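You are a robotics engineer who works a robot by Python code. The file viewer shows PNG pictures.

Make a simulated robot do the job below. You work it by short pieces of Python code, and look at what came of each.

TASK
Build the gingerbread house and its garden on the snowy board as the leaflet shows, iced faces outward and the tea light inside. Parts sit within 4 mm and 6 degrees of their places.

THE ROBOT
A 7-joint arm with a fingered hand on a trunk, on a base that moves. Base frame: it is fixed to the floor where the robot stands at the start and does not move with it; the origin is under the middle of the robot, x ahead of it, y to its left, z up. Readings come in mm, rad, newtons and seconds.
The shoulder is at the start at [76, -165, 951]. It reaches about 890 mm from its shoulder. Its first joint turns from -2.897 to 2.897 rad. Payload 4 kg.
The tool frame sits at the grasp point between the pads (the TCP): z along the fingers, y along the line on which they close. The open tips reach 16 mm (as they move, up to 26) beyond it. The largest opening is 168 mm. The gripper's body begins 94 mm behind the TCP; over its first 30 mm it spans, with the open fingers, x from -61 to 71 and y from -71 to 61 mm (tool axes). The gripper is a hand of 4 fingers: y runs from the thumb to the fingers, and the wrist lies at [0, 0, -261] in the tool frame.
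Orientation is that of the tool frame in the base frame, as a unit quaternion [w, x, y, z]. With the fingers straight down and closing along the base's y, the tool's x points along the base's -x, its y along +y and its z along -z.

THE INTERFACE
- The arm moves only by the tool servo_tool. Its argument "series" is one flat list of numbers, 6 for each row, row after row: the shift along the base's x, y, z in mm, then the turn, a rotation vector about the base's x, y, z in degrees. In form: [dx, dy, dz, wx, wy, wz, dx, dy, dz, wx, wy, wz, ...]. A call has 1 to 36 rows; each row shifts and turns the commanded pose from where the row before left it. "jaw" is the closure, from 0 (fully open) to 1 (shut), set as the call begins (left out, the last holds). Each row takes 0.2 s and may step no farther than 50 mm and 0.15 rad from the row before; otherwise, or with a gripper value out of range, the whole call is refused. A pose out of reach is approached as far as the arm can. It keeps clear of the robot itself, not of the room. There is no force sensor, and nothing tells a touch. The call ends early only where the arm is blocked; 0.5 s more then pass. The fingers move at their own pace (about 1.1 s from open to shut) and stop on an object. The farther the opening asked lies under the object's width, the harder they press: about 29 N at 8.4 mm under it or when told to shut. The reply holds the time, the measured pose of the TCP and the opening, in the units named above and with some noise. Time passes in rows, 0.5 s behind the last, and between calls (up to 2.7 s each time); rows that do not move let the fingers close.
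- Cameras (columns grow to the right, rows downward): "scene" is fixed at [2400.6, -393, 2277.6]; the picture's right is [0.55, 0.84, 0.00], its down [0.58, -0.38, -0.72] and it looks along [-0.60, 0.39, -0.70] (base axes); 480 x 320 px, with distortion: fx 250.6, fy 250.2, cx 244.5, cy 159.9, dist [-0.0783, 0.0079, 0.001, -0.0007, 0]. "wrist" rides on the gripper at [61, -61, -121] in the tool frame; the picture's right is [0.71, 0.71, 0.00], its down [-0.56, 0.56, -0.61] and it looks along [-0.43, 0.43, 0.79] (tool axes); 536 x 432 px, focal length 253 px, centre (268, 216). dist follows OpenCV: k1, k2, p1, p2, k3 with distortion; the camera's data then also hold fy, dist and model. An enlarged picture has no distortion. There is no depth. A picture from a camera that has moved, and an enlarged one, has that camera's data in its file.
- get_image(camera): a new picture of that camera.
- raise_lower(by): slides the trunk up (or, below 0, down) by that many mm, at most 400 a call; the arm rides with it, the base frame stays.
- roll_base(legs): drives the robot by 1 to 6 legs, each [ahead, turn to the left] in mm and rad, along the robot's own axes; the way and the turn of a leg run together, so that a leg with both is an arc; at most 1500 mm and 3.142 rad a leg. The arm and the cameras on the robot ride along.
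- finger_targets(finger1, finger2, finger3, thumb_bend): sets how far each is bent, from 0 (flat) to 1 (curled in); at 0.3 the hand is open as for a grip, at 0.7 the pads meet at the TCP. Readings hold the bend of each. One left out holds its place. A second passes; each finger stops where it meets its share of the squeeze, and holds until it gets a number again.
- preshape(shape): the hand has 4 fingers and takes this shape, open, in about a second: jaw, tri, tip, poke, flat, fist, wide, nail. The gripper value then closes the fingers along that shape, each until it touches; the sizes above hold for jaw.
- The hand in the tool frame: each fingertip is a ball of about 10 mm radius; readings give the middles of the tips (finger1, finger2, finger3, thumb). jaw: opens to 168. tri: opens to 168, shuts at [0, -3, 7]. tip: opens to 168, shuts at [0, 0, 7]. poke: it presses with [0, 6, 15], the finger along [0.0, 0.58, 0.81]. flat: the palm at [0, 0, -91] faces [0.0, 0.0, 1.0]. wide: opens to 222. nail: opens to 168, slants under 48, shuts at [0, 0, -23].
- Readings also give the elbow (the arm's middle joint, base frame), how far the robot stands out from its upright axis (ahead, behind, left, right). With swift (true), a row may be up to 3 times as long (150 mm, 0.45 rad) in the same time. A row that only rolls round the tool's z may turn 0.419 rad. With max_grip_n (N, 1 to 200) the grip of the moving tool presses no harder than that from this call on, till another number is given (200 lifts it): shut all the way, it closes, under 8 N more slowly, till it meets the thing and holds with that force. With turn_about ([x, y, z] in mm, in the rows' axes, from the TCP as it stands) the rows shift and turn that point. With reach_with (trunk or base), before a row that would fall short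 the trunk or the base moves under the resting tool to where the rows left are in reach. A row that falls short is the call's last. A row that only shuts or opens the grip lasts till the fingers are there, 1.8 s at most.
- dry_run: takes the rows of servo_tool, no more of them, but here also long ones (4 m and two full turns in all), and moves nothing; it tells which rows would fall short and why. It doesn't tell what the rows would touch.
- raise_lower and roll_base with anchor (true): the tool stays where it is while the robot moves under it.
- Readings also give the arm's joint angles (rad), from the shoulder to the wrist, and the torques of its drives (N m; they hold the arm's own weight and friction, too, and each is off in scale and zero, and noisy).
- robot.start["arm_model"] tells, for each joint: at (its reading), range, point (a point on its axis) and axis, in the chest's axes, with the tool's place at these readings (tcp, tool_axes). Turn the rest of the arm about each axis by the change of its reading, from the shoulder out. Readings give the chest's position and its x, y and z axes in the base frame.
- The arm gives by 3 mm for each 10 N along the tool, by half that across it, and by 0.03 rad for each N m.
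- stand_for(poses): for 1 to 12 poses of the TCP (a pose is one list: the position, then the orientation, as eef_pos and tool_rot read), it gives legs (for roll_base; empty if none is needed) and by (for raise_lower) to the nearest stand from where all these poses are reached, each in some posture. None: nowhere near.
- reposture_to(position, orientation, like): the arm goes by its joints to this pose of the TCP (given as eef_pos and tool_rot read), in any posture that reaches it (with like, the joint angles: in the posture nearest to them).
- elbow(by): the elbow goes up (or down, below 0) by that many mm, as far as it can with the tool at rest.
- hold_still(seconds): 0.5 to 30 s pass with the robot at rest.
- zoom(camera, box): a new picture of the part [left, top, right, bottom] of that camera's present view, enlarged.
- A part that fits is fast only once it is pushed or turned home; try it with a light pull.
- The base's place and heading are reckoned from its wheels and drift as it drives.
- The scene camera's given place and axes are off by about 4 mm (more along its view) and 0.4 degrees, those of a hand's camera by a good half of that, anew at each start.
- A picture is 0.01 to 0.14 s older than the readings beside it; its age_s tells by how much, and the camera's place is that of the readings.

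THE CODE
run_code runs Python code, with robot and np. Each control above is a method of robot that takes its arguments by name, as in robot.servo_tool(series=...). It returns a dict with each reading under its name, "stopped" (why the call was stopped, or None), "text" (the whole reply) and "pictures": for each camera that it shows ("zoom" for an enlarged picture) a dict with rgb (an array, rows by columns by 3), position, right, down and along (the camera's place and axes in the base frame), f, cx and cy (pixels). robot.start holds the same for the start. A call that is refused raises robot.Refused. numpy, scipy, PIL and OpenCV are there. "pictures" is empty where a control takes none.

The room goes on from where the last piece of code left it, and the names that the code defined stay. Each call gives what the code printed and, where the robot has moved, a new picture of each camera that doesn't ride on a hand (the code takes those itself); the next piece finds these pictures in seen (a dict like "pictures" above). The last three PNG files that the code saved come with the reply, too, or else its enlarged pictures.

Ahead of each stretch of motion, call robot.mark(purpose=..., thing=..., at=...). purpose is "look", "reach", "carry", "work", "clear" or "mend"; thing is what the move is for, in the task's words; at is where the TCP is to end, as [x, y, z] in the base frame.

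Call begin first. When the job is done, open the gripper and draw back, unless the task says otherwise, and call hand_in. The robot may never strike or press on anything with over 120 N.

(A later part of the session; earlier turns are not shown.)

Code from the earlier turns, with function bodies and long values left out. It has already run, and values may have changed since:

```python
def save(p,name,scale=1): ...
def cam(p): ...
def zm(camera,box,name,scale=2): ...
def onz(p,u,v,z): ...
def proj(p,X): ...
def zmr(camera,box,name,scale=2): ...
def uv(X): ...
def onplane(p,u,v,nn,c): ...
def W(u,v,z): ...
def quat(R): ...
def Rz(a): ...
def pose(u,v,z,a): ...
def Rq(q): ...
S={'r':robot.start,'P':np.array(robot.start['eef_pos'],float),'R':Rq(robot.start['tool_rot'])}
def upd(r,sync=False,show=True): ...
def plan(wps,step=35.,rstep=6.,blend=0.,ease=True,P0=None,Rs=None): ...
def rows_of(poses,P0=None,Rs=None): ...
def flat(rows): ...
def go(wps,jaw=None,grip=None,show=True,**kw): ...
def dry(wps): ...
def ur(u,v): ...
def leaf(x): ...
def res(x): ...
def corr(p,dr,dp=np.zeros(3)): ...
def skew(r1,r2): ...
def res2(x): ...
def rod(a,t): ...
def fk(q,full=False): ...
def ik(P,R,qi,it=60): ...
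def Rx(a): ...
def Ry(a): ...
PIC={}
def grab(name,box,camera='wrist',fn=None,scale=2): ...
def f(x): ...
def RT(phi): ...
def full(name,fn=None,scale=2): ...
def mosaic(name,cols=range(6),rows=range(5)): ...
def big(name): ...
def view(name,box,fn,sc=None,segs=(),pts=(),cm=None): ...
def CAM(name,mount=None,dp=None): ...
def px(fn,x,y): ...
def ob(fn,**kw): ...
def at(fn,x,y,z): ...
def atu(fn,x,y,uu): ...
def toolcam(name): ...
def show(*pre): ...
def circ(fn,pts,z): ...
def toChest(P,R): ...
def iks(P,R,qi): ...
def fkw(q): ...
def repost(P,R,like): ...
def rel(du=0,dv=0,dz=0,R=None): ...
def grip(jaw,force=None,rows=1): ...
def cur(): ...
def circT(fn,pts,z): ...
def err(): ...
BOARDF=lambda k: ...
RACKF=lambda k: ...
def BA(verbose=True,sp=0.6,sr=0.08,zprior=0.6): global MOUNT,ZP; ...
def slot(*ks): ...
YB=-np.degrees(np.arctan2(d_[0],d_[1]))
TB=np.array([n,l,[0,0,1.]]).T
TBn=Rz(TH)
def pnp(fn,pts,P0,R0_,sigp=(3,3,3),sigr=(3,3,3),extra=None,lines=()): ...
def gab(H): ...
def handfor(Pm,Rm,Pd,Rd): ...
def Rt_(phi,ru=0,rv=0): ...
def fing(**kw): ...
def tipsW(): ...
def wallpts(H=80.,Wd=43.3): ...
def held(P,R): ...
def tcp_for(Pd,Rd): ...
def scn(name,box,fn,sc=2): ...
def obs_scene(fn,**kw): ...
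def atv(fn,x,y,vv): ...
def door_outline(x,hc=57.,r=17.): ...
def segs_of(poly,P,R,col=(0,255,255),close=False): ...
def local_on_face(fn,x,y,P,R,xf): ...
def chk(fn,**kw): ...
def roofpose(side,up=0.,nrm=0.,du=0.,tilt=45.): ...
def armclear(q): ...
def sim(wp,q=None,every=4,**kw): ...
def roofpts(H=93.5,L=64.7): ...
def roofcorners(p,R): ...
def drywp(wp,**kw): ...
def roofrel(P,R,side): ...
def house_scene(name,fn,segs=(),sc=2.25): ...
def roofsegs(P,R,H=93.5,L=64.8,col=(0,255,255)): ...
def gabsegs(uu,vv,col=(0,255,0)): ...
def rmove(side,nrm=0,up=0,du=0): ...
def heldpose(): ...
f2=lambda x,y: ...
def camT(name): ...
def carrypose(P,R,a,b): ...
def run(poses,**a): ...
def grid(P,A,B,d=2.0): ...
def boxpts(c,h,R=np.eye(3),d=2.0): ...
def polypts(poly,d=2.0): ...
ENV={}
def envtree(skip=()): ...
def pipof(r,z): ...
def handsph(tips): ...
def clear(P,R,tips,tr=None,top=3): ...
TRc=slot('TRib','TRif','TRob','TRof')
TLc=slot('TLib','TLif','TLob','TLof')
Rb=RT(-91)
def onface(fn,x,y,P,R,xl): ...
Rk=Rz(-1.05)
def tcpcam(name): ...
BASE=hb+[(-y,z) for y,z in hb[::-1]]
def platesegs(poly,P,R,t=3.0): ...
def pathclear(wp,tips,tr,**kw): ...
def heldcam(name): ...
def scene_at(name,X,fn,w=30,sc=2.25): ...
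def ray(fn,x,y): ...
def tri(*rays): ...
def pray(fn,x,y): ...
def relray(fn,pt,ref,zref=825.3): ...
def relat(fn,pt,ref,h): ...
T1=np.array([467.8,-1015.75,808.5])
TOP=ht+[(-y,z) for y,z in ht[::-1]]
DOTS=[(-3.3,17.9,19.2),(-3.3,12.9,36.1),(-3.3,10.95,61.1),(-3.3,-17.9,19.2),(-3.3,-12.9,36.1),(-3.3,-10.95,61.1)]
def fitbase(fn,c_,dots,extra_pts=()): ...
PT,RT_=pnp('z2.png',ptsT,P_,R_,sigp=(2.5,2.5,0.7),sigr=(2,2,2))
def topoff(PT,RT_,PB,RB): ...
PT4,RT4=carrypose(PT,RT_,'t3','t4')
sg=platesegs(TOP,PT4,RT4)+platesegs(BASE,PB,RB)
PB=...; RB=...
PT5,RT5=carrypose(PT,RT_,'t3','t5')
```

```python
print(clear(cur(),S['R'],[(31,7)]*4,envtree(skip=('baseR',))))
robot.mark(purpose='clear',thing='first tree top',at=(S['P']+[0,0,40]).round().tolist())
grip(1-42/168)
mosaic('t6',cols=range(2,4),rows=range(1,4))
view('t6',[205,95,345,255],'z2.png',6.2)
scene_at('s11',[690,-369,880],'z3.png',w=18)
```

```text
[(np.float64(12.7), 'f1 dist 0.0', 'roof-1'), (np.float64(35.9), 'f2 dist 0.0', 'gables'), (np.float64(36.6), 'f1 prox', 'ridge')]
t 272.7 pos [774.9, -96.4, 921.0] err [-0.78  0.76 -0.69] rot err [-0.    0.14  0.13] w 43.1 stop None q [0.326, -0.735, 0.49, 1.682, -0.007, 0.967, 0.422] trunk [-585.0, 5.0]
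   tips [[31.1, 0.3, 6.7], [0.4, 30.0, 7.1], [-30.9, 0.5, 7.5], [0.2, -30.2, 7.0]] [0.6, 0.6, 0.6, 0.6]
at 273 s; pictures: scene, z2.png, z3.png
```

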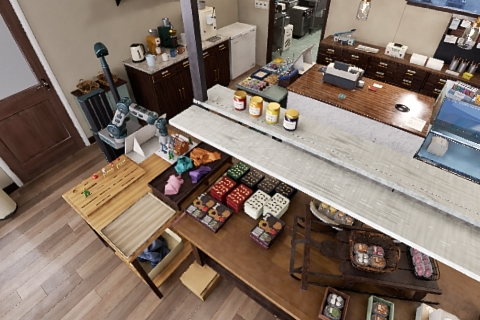

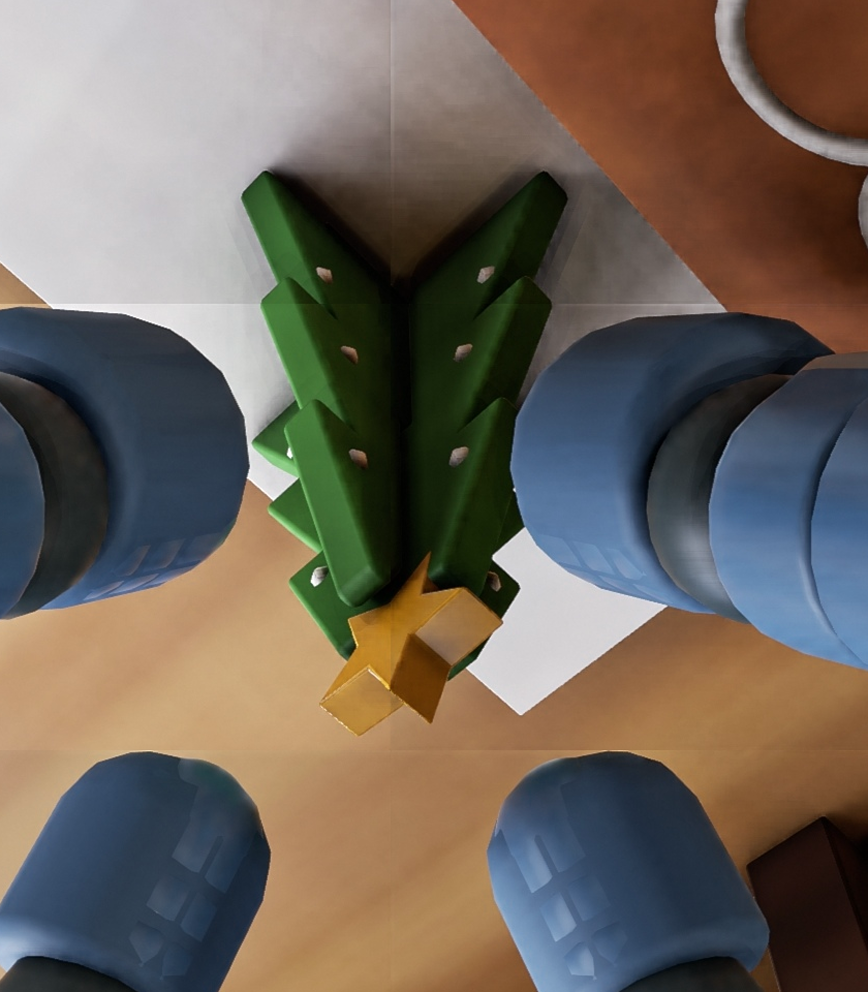

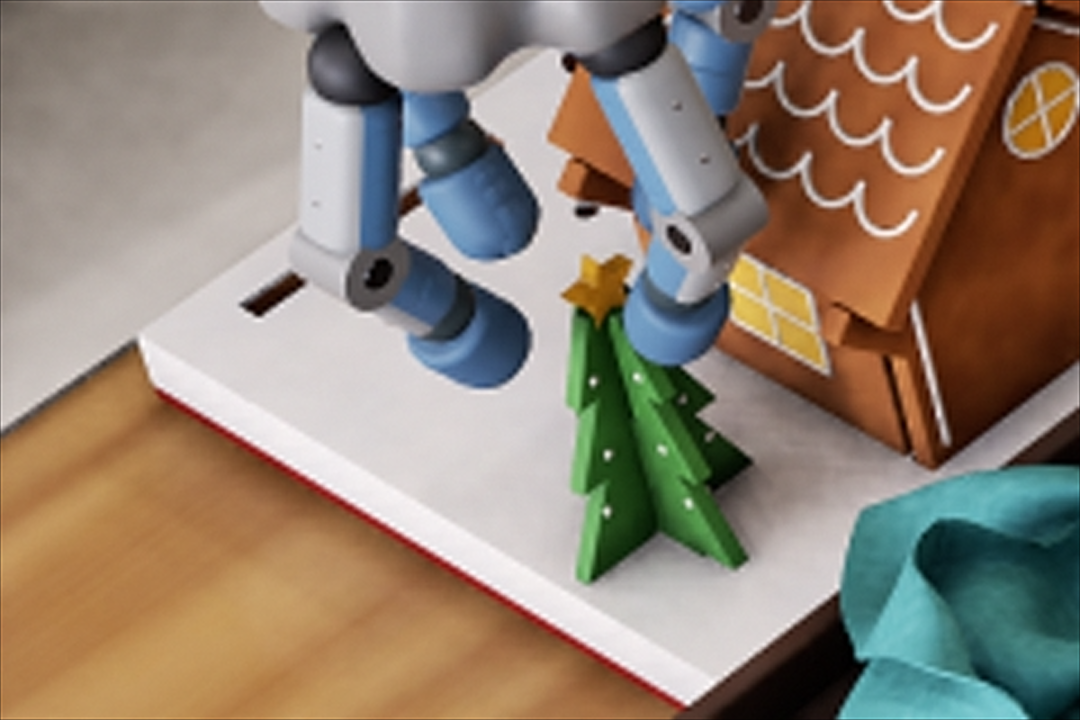

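```python
tp=polypts(TOP,1.5)
ENV['topR']=np.vstack([np.c_[np.full(len(tp),TRc[0]+x_),TRc[1]+tp[:,0],825.3+tp[:,1]] for x_ in (-3,3)]); tr=envtree()
Pg=W(470.3,-1016.3,901.6)
wp=[(S['P']+[0,0,30],S['R'],14),(W(680,-420,972),Rb),(W(600,-750,975),Rb),(Pg+W(15,25,60),Rb),(Pg+[0,0,34],Rb,25),(Pg,Rb,13)]
pathclear(wp,[(31,7)]*4,tr,blend=0.7); r=drywp(wp,blend=0.7)
robot.mark(purpose='reach',thing='second tree top',at=Pg.round().tolist())
go(wp,blend=0.7)
mosaic('u1'); T_=tipsW(); print(T_,tcpcam('u1'))
view('u1',[170,80,380,300],'z1.png',4.5,segs=platesegs(TOP,T1,Rk))
view('u1',[235,120,305,230],'z2.png',9)
```

```text
min clearance ((np.float64(9.0), 'f1 dist 0.0', 'topR'), array([ 688., -371.,  925.]))
28 rows
every row is in reach
t 278.6 pos [806.1, -777.3, 902.1] err [-0.12 -0.36  0.5 ] rot err [0.13 0.19 0.39] w 42.8 stop None q [1.276, -0.321, 0.682, 1.442, 0.003, 1.021, -0.935] trunk [-585.0, 5.0]
[[  470.31  -986.14   895.2 ]
 [  499.88 -1016.15   894.93]
 [  470.06 -1047.13   894.5 ]
 [  439.7  -1015.71   895.17]] [  471.58 -1014.92   900.36]
at 279 s; pictures: scene, z1.png, z2.png
```

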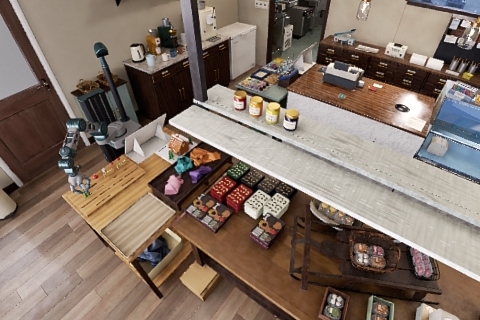

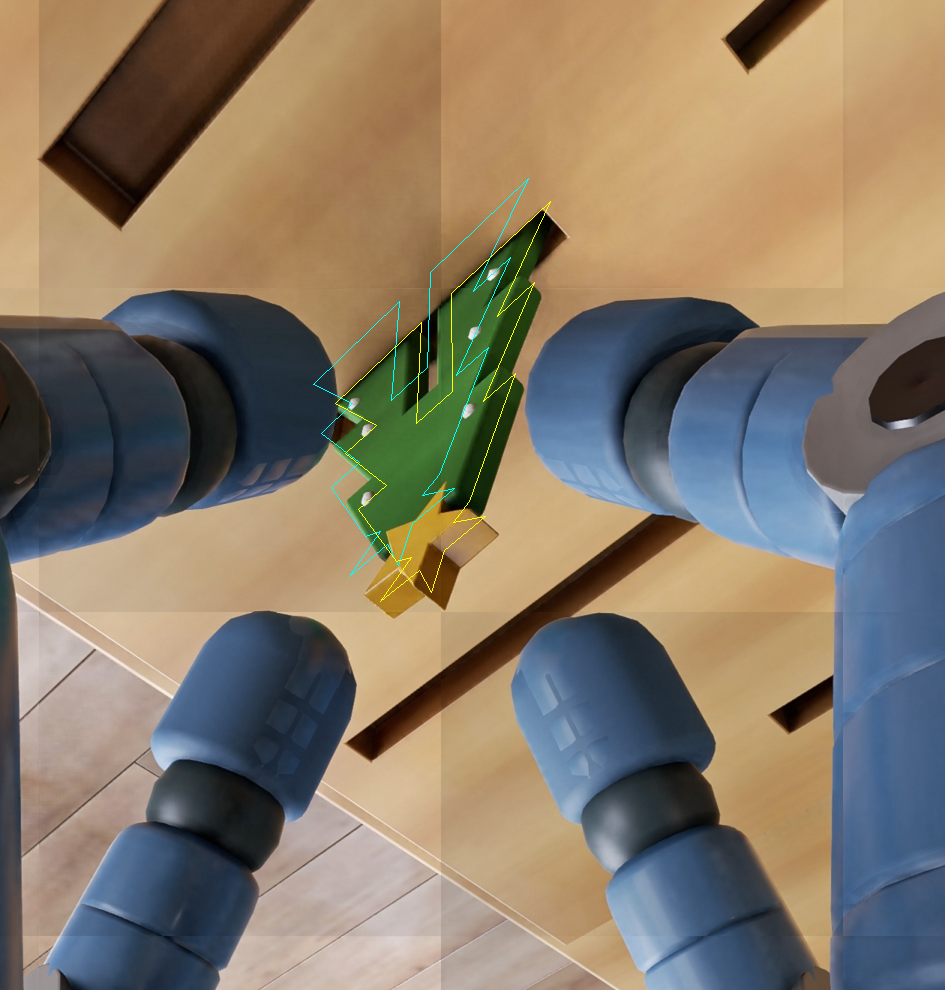

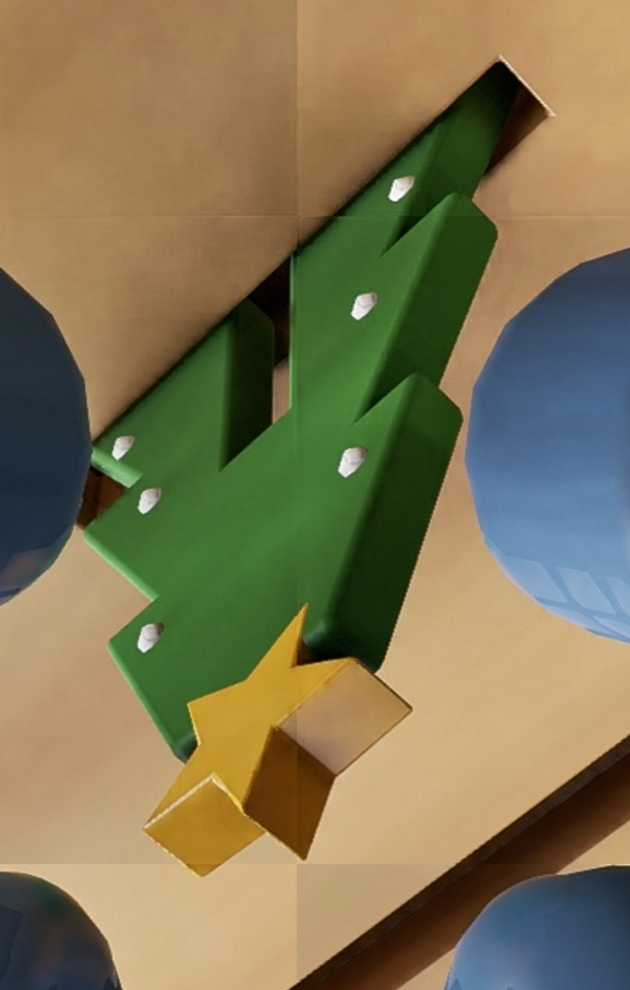

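```python
pts=[((-3,0,94.4),(244,811)),((3,0,94.4),(305,861)),((-3,10.1,86.9),(354,657)),((3,10.1,86.9),(413,709)),((-3,-10.1,86.9),(142,829)),((3,-10.1,86.9),(202,878)),((-3,6.1,75.4),(307,603)),((-3,-6.1,75.4),(188,703))]+list(zip(DOTS,[(401,187),(364,305),(352,461),(123,447),(149,499),(149,637)]))
Pm,Rm=pnp('z2.png',pts,T1+[2,0,-0.5],Rk,sigp=(2,2,1.5),sigr=(0.7,1.5,0.7))
sc_=Pm+Rm@[0,0,85.5]; d_=sc_-tcpcam('u1')-[0.5,0,-7]; print('offset',d_)
if np.abs(d_).max()<3:
    if np.abs(d_).max()>0.7: go([rel(*d_)],ease=False)
    grip(1.0,10,rows=1)
    mosaic('u2',cols=range(2,4),rows=range(1,4)); T_=tipsW(); print(T_,tcpcam('u2'))
    view('u2',[190,100,360,280],'z1.png',5.5,segs=platesegs(TOP,Pm,Rm))
```

```text
pose [  470.68 -1016.33   809.25] rot [-0.06  0.17 -0.06] res [-0.26 -0.09  0.12  0.18 -0.19 -0.1   0.12  0.18 -0.05 -0.05  0.17 -0.08  0.14 -0.08  0.01  0.05 -0.05  0.11 -0.07  0.01 -0.04  0.02 -0.04 -0.12
  0.05  0.    0.08 -0.04]
offset [-1.16 -1.32  1.39]
t 279.2 pos [805.3, -777.6, 902.8] err [-0.32  0.99 -0.19] rot err [-0.03  0.16  0.39] w 42.8 stop None q [1.278, -0.321, 0.681, 1.442, 0.005, 1.023, -0.937] trunk [-585.0, 5.0]
t 281.3 pos [805.4, -777.6, 902.7] err [-0.22  0.99 -0.29] rot err [-0.03  0.16  0.39] w 8.3 stop None q [1.278, -0.321, 0.681, 1.442, 0.003, 1.021, -0.937] trunk [-585.0, 5.0]
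   tips [[16.1, 0.0, 6.0], [0.0, 10.9, 5.7], [-19.1, 0.1, 6.7], [0.4, -8.6, 5.5]] [0.67, 0.7, 0.66, 0.69]
[[  469.3  -1000.18   896.71]
 [  480.02 -1016.39   896.97]
 [  469.02 -1035.37   895.99]
 [  460.53 -1015.78   897.22]] [  469.52 -1015.44   901.3 ]
at 281 s; pictures: scene, z1.png
```

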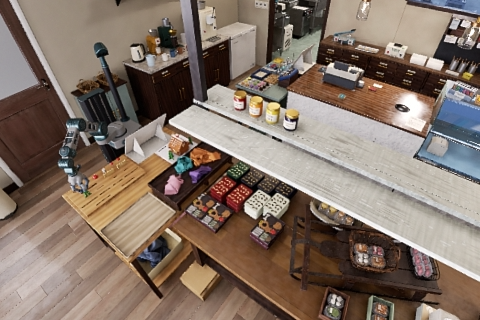

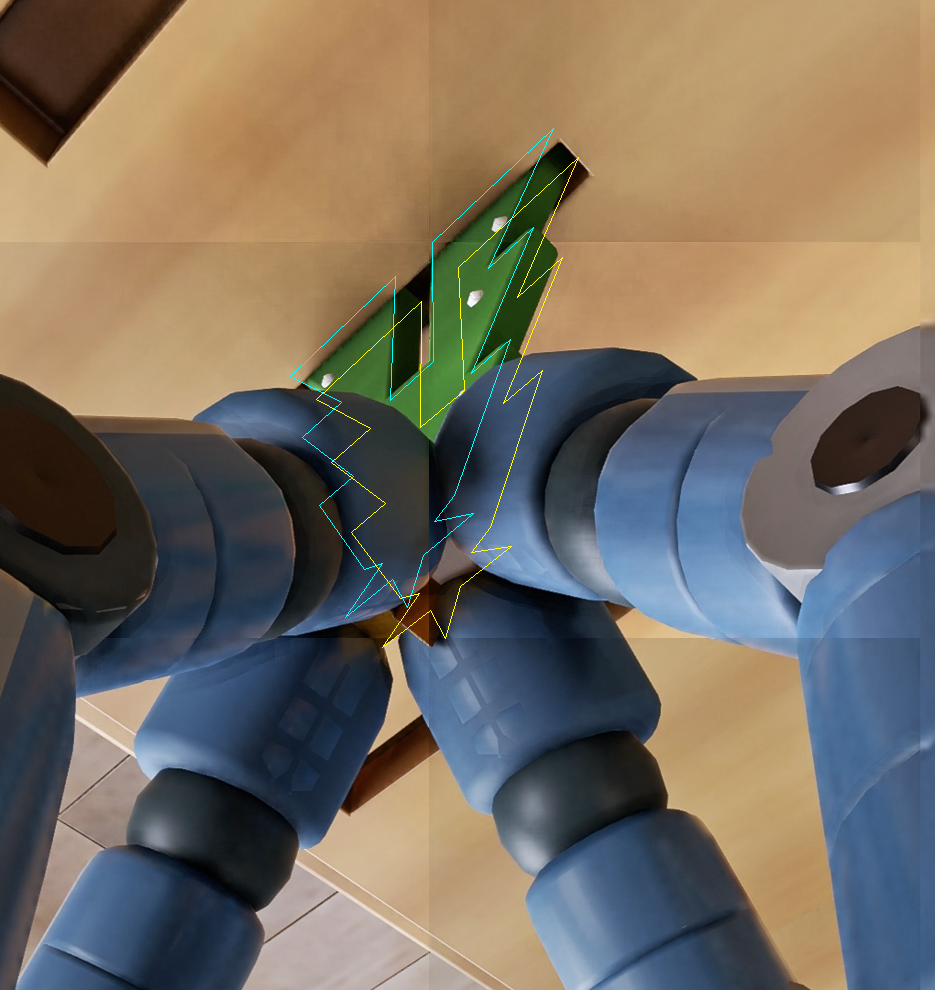

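```python
S['hp']=np.array([-1.0,0.8,92.0]); S['hR']=PIC['u2']['Rt'].T@TBn@Rm
Rd=Rz(YB); Pd=np.array([TLc[0],TLc[1],914.]); Ph,Rh=tcp_for(Pd,Rd); print(uv(Ph))
wp=[(S['P']+[0,0,18],S['R'],8),(S['P']+W(5,5,60),S['R'],26),(W(580,-750,1030),Rh,40),(W(675,-430,1105),Rh,40),(W(690,-260,1118),Rh,40),(Ph+W(0,-20,100),Rh),(Ph+W(0,0,50),Rh),(Ph,Rh,14)]
def partclear(wp,pts,tr,**kw):
    L=[]
    for p_,R_ in plan(wp,**kw)[5:]:
        Rt=TBn.T@R_; X=uv(p_)+Rt@S['hp']+pts@(Rt@S['hR']).T; d,i=tr[0].query(X); L.append((round(d.min(),1),str(tr[1][i[d.argmin()]]),uv(p_).round()))
    print('part',sorted(L,key=lambda x:x[0])[:6])
partclear(wp,np.c_[np.zeros(len(tp)),tp],tr,blend=0.7)
sim(wp,every=6,blend=0.7); pathclear(wp,[(18,7),(13,7),(18,7),(13,7)],tr,blend=0.7); r=drywp(wp,blend=0.7)
```

```text
[ 691.03 -136.65 1006.  ]
part [(np.float64(10.3), 'baseL', array([ 691., -137., 1006.])), (np.float64(13.1), 'baseL', array([ 691., -137., 1010.])), (np.float64(21.2), 'baseL', array([ 691., -137., 1018.])), (np.float64(23.6), 'ridge', array([ 690., -213., 1113.])), (np.float64(26.4), 'ridge', array([ 689., -248., 1115.])), (np.float64(26.6), 'ridge', array([ 687., -285., 1116.]))]
0 [  468.99 -1017.28   905.  ] [ 1.28 -0.32  0.68  1.44 -0.    1.02 -0.93] 0.0 leaflet 269
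6 [ 501.14 -944.92  980.18] [ 1.22 -0.39  0.42  1.57 -0.    1.15 -0.8 ] 0.0 leaflet 259
12 [ 584.6  -732.07 1034.06] [ 0.93 -0.59  0.11  1.8  -0.    1.23 -0.32] 0.0 leaflet 215
18 [ 650.26 -512.45 1085.64] [ 0.52 -0.67  0.12  1.62 -0.01  1.41  0.17] 0.0 leaflet 165
24 [ 687.39 -284.57 1115.59] [ 0.1  -0.63  0.43  1.08  0.02  1.62  0.52] 0.0 leaflet 140
30 [ 691.03 -137.25 1046.29] [-0.15 -0.56  0.76  0.79  0.07  1.59  0.66] 0.0 leaflet 127
end [ 691.03 -136.65 1006.  ] [-0.11 -0.61  0.77  0.91 -0.01  1.45  0.74] 0.0 126
min clearance ((np.float64(59.7), 'f3 dist 1.0', 'ridge'), array([ 691., -137., 1006.]))
35 rows
every row is in reach
at 281 s; pictures: scene
```

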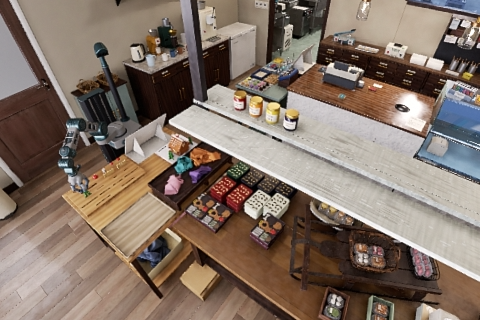

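```python
robot.mark(purpose='carry',thing='second tree top',at=(Ph-[0,0,84]).round().tolist())
go(wp,blend=0.7)
print(cur(),S['r']['fingertips'],uv(np.array(S['r']['elbow'])))
mosaic('u3'); P_,R_=heldcam('u3'); print(P_)
view('u3',[190,70,360,250],'z1.png',5.5,segs=platesegs(TOP,P_,R_))
view('u3',[230,95,320,185],'z2.png',11)
scene_at('s11',[692,-137,900],'z3.png',w=18)
```

```text
t 288.7 pos [693.0, 125.0, 1007.0] err [-0.74  2.16  1.  ] rot err [-0.02  0.07  0.23] w 8.0 stop None q [-0.272, -0.398, 0.714, 1.011, -0.009, 1.417, 0.688] trunk [-585.0, 5.0]
[ 691.13 -134.37 1007.  ] [[16.1, 0.0, 6.0], [-0.1, 10.5, 6.1], [-19.1, 0.1, 6.7], [0.4, -8.6, 5.5]] [ 469.86 -317.43 1276.4 ]
[ 692.63 -135.72  913.13]
at 289 s; pictures: scene, z1.png, z2.png, z3.png
```

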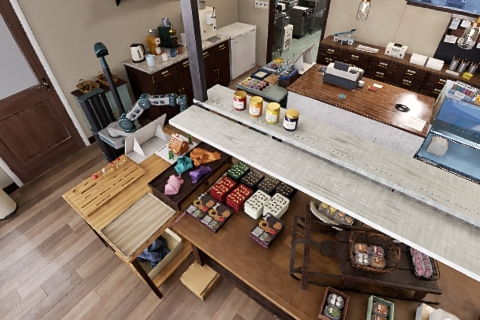

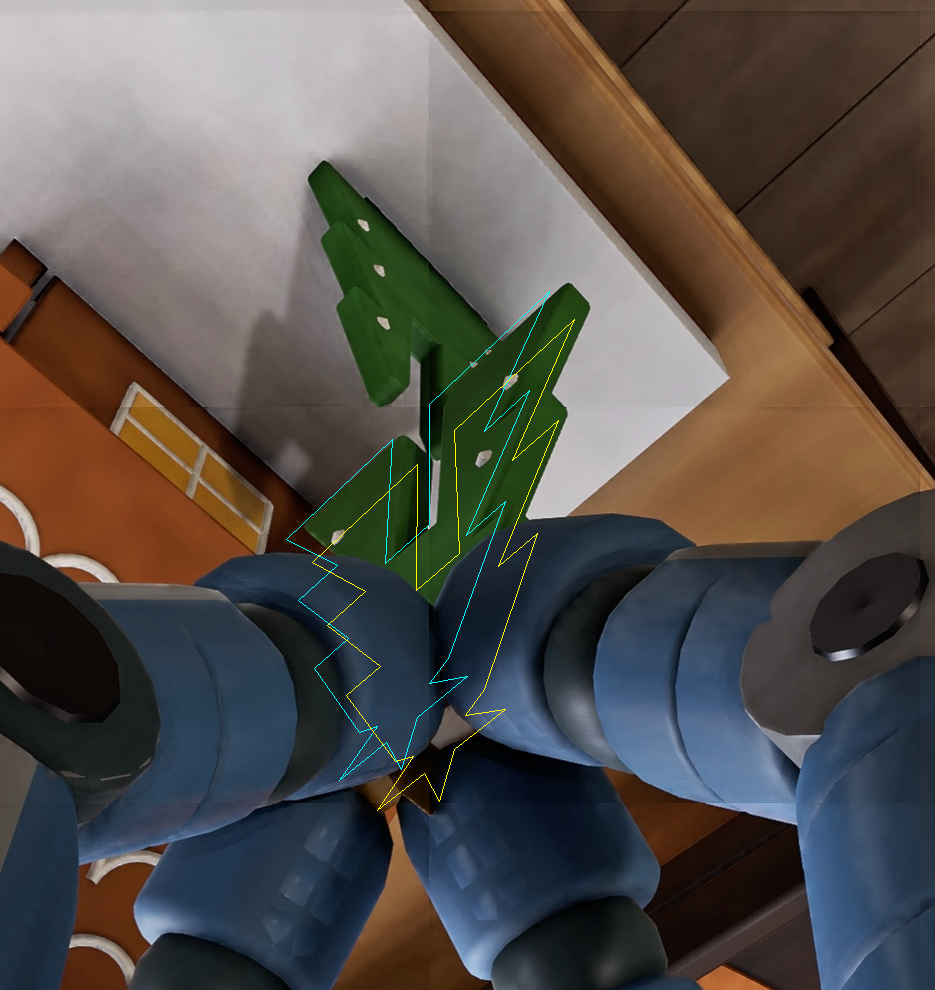

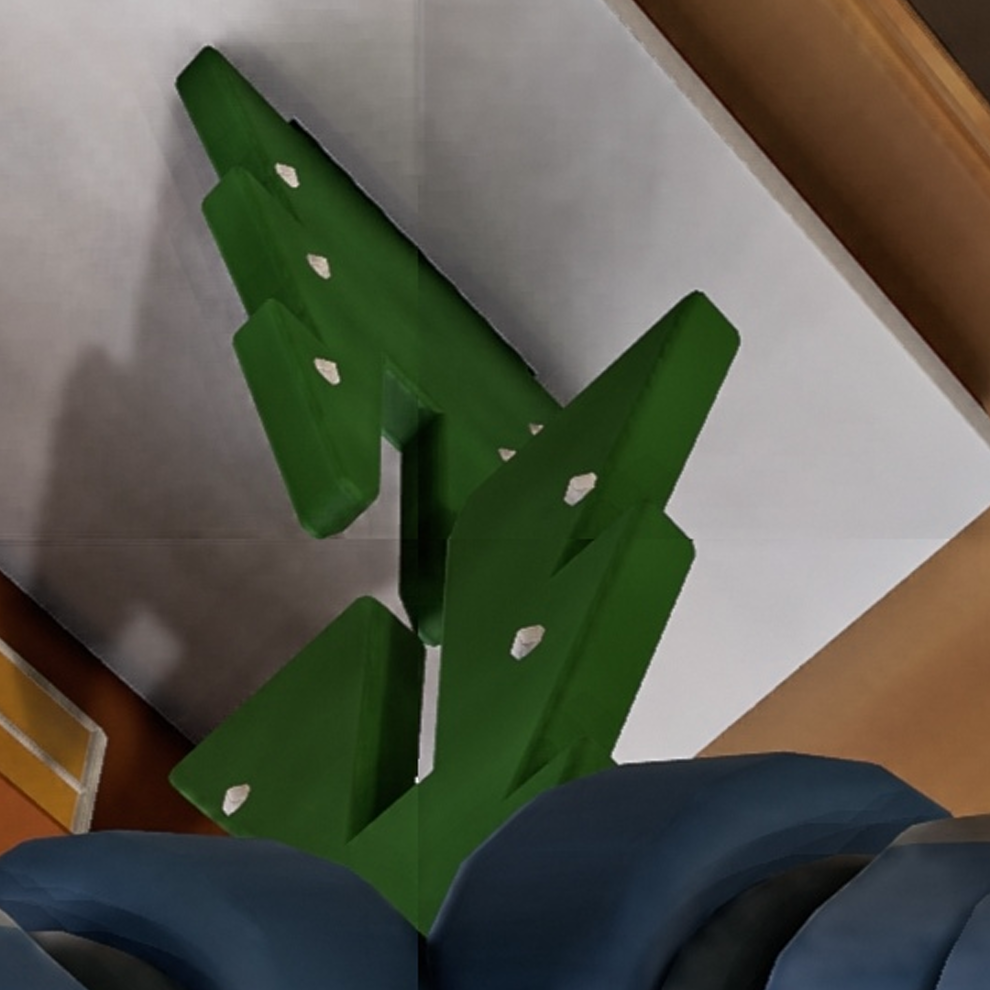

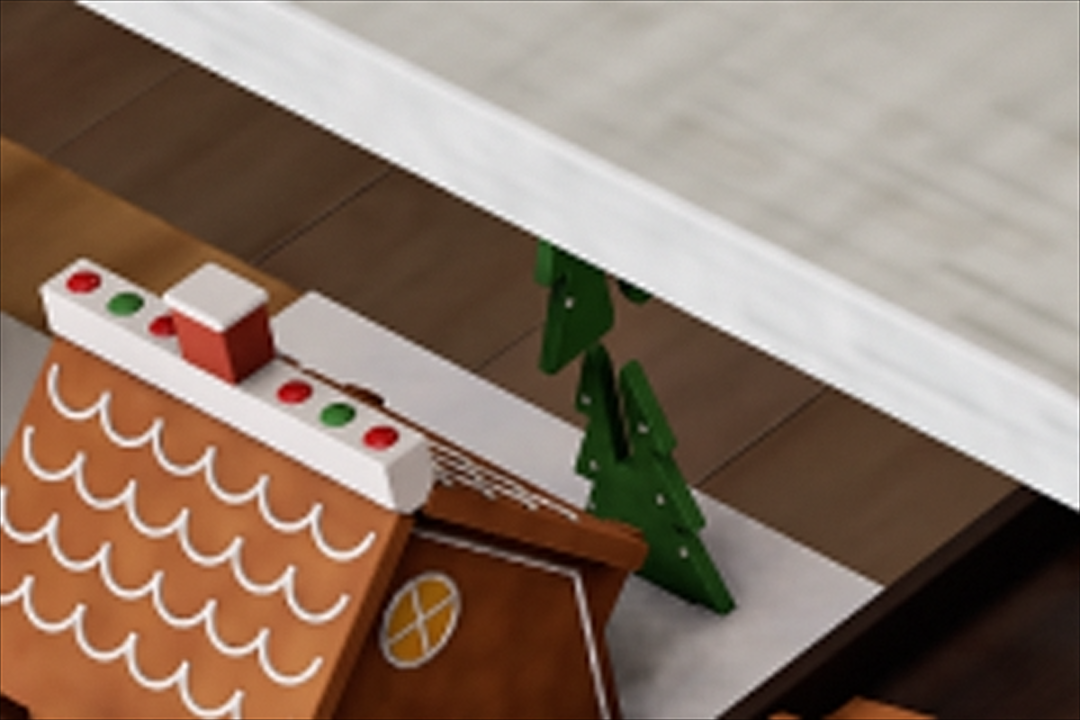

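```python
PB,RB=fitbase('z2.png',TLc,[(287,176),(319,266),(327,371)],[((2.6,29.3,0.4),(208,44)),((-2.6,29.3,0.4),(174,80)),((2.6,23.2,29),(240,166)),((-2.6,23.2,29),(201,205)),((2.6,17.2,55),(275,297)),((-2.6,17.2,55),(232,342)),((3,4.2,41.5),(385,360)),((3,-4.2,41.5),(443,413)),((-3,-4.2,41.5),(400,452))])
st=((190+432/5.5-230)*11,(70+816/5.5-95)*11)
ptsT=[(DOTS[0],(580,488)),(DOTS[1],(527,641)),(DOTS[3],(236,799)),((-2.6,29.3,0.4),(698,289)),((2.6,29.3,0.4),(741,336)),((-2.6,-29.3,0.4),(167,779)),((2.6,23.2,29),(695,546)),((-3,-4.2,42.2),(346,842)),((-3,15,28.7),(549,579)),((-3,10.8,54.7),(505,797)),((3,0,94.4),st)]
PT,RT_=pnp('z2.png',ptsT,P_,R_,sigp=(4,4,0.7),sigr=(3,2,2))
topoff(PT,RT_,PB,RB)
sg=platesegs(TOP,PT,RT_)+platesegs(BASE,PB,RB)
view('u3',[230,95,320,185],'z1.png',11,segs=sg)
view('s11',[215,90,345,290],'z3.png',5,segs=sg)
```

```text
pose [ 692.09 -137.7   825.03] rot [-0.2   0.02  0.09] res [ 0.07 -0.19  0.08 -0.15  0.12 -0.22  0.06 -0.11 -0.02  0.09 -0.14  0.   -0.03  0.11 -0.13  0.23  0.06 -0.05 -0.23 -0.66  0.17  0.34 -0.03  0.76]
pose [ 692.26 -131.68  915.  ] rot [3.01 0.1  0.44] res [-0.15 -0.05 -0.13 -0.1   0.02 -0.08 -0.22 -0.07  0.03  0.21  0.25 -0.22  0.04  0.73  0.02  0.15  0.22 -0.37 -0.23  0.18  0.15 -0.21]
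top z 0 vs base z 41.5 [ 0.15  5.87 48.48]
top z 42 vs base z 81 [ 0.27  3.53 50.92]
top z 0 vs base z 0 [ 0.17  6.02 89.98]
top z 81 vs base z 81 [ 0.39  1.48 89.86]
rot top [3.02 0.16 0.67] base [-0.2   0.02  0.09]
at 289 s; pictures: z1.png, z3.png
```

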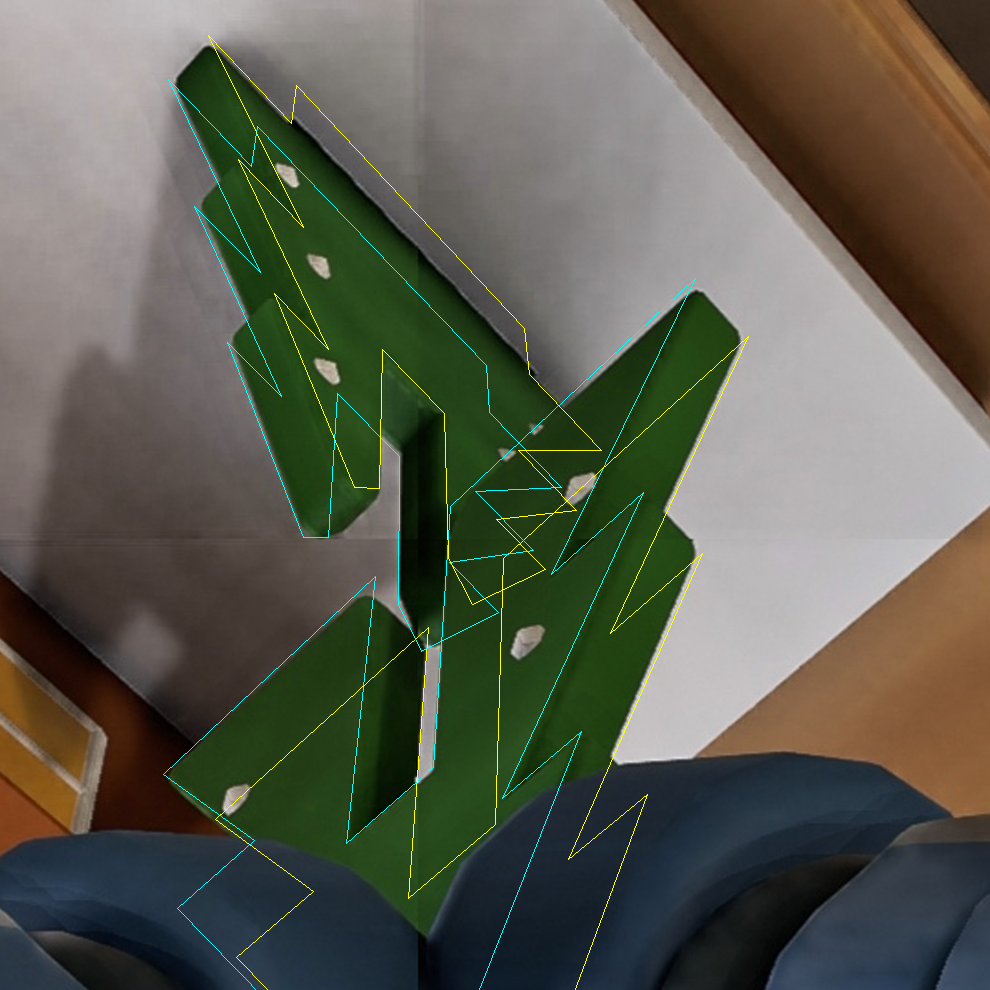

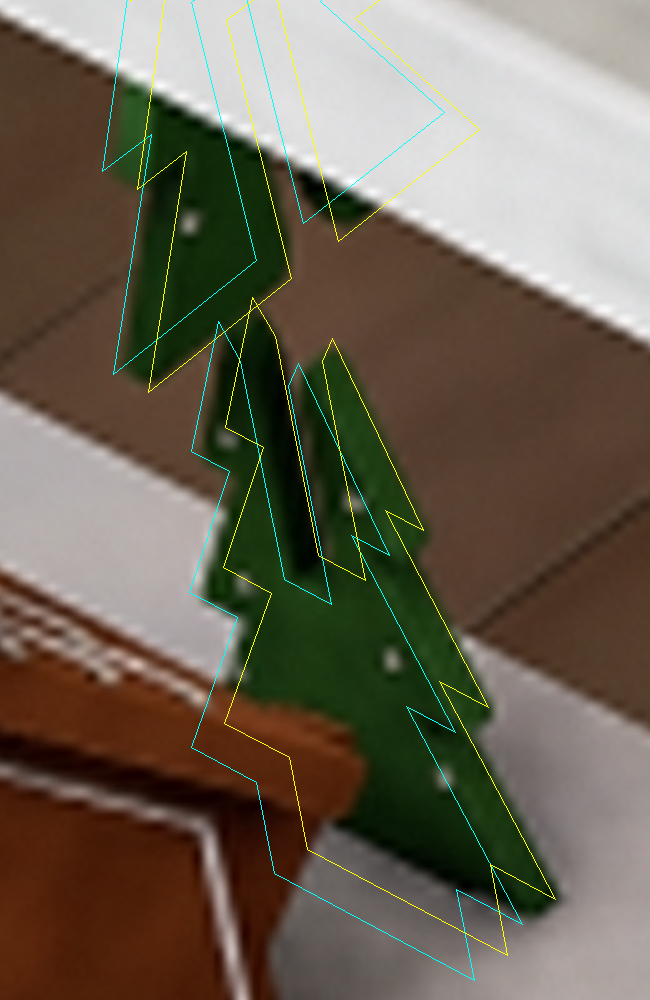

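```python
Rd=Rz(YB+0.2)
Pa,Ra=handfor(PT,RT_,PB+[0,0.2,86],Rd); Pb_,Rb_=handfor(PT,RT_,PB+[0,0.2,45],Rd); print(uv(Pa),uv(S['P']))
go([(Pa,Ra,3.0),(Pb_,Rb_,8)],rstep=2.0)
mosaic('u4',cols=range(2,4),rows=range(1,4)); PT4,RT4=carrypose(PT,RT_,'u3','u4'); topoff(PT4,RT4,PB,RB)
view('u4',[225,95,325,195],'z2.png',10)
print([ (proj(CAM('u4'),TB@(PT4+RT4@np.array(d_)))-[225,95])*10 for d_ in (DOTS[0],DOTS[1],DOTS[3])])
```

```text
[ 690.58 -137.66 1002.16] [ 691.03 -136.65 1006.  ]
t 290.9 pos [692.1, 122.8, 961.7] err [-1.58  1.07  0.54] rot err [ 0.1  -0.08  0.23] w 8.0 stop None q [-0.278, -0.438, 0.77, 1.077, 0.166, 1.323, 0.574] trunk [-585.0, 5.0]
top z 0 vs base z 41.5 [-1.14  0.2   3.41]
top z 42 vs base z 81 [-1.21  0.03  5.91]
top z 0 vs base z 0 [-1.12  0.34 44.91]
top z 81 vs base z 81 [-1.26 -0.   44.91]
rot top [ 0.05 -0.08  0.2 ] base [-0.2   0.02  0.09]
[array([575.73, 443.15]), array([527.77, 581.79]), array([264.68, 725.6 ])]
at 291 s; pictures: scene, z2.png
```

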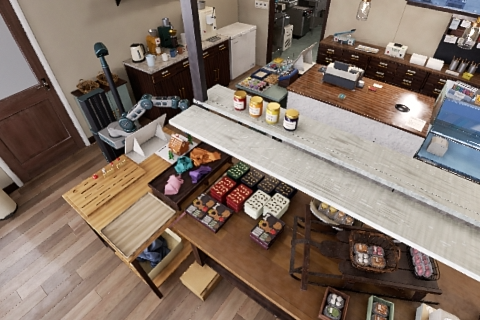

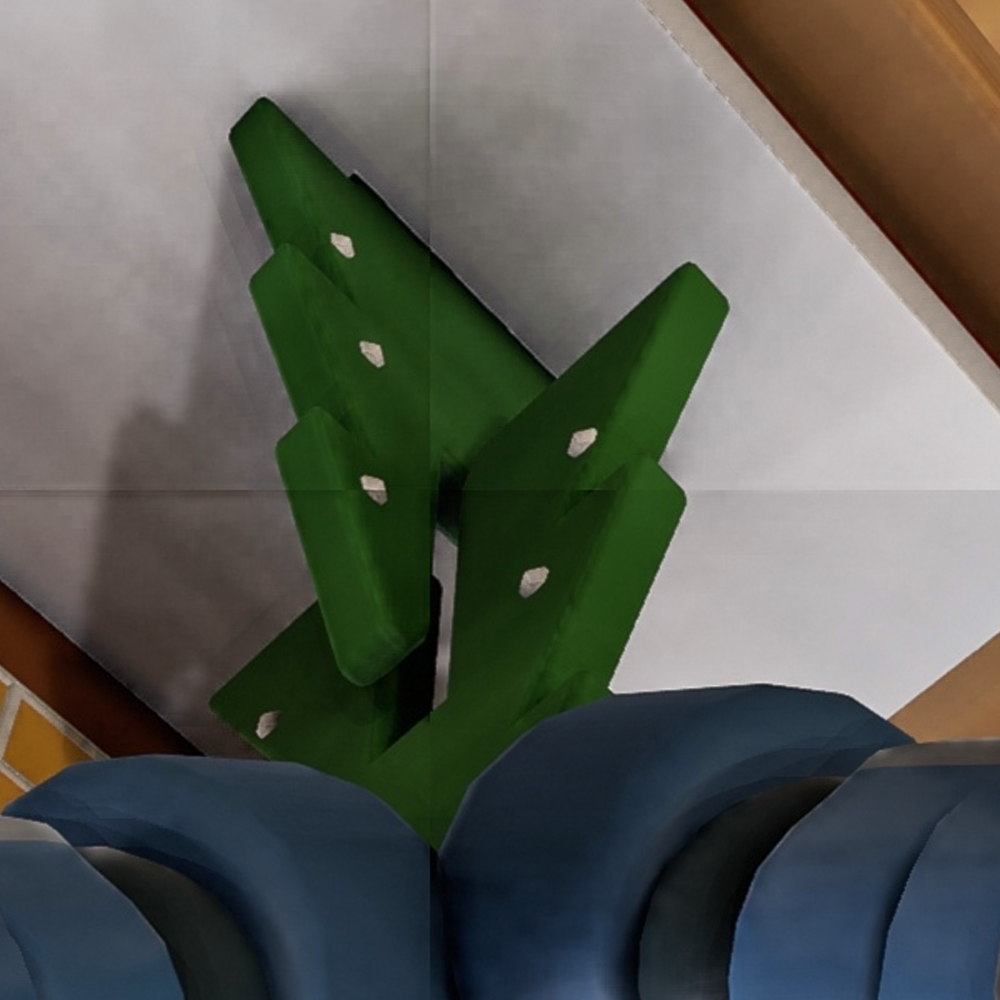

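```python
PB,RB=fitbase('z2.png',TLc,[(342,245),(372,354),(374,489)],[((2.6,29.3,0.4),(264,95)),((-2.6,29.3,0.4),(227,135)),((2.6,23.2,29),(288,241)),((-2.6,23.2,29),(248,284)),((2.6,17.2,55),(318,404)),((-2.6,17.2,55),(274,450))])
PT4,RT4=pnp('z2.png',[(DOTS[0],(582,442)),(DOTS[1],(534,581)),(DOTS[3],(267,724)),((-2.6,29.3,0.4),(691,261)),((2.6,29.3,0.4),(731,305)),((-2.6,-29.3,0.4),(206,705)),((2.6,23.2,29),(688,495))],PT4,RT4,sigp=(1,1,0.3),sigr=(0.5,0.5,0.5))
topoff(PT4,RT4,PB,RB)
```

```text
pose [ 690.96 -138.05  825.34] rot [-0.37 -0.09 -0.22] res [ 0.07 -0.08  0.04 -0.2   0.06 -0.29 -0.02 -0.    0.01 -0.08 -0.02  0.28 -0.04  0.08 -0.05  0.34 -0.04 -0.  ]
pose [ 691.1  -136.91  870.07] rot [-0.12 -0.11 -0.19] res [-0.03 -0.13 -0.   -0.24  0.18 -0.08 -0.26 -0.06 -0.12  0.12  0.16 -0.08  0.06  0.61]
top z 0 vs base z 41.5 [0.2  0.87 3.23]
top z 42 vs base z 81 [0.12 0.67 5.73]
top z 0 vs base z 0 [ 0.14  1.14 44.73]
top z 81 vs base z 81 [-0.01  0.72 44.73]
rot top [-0.08 -0.19  0.01] base [-0.37 -0.09 -0.22]
at 291 s; pictures: none, as the robot has not moved
```

```python
go([rel(0,-0.7,-1.5)+(2,),rel(0,-0.7,-10)+(4,),rel(0,-0.7,-39)+(6,)])
mosaic('u5',cols=range(2,4),rows=range(1,4)); PT5,RT5=carrypose(PT4,RT4,'u4','u5'); topoff(PT5,RT5,PB,RB)
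view('u5',[205,95,345,255],'z2.png',6.2)
scene_at('s11',[692,-137,880],'z3.png',w=18)
print(clear(cur(),S['R'],[(31,7)]*4,envtree(skip=('baseL',))))
```

```text
t 293.3 pos [692.6, 121.5, 921.5] err [-1.34  0.42 -0.66] rot err [ 0.1  -0.08  0.23] w 8.0 stop None q [-0.26, -0.452, 0.81, 1.145, 0.117, 1.215, 0.621] trunk [-585.0, 5.0]
top z 0 vs base z 41.5 [  0.63   0.2  -36.56]
top z 42 vs base z 81 [  0.49   0.01 -34.06]
top z 0 vs base z 0 [0.57 0.47 4.93]
top z 81 vs base z 81 [0.29 0.06 4.94]
rot top [-0.08 -0.28 -0.1 ] base [-0.37 -0.09 -0.22]
[(np.float64(12.1), 'f3 dist 0.0', 'roof1'), (np.float64(32.1), 'f3 prox', 'ridge'), (np.float64(34.1), 'f2 dist 0.0', 'gables')]
at 293 s; pictures: scene, z2.png, z3.png
```

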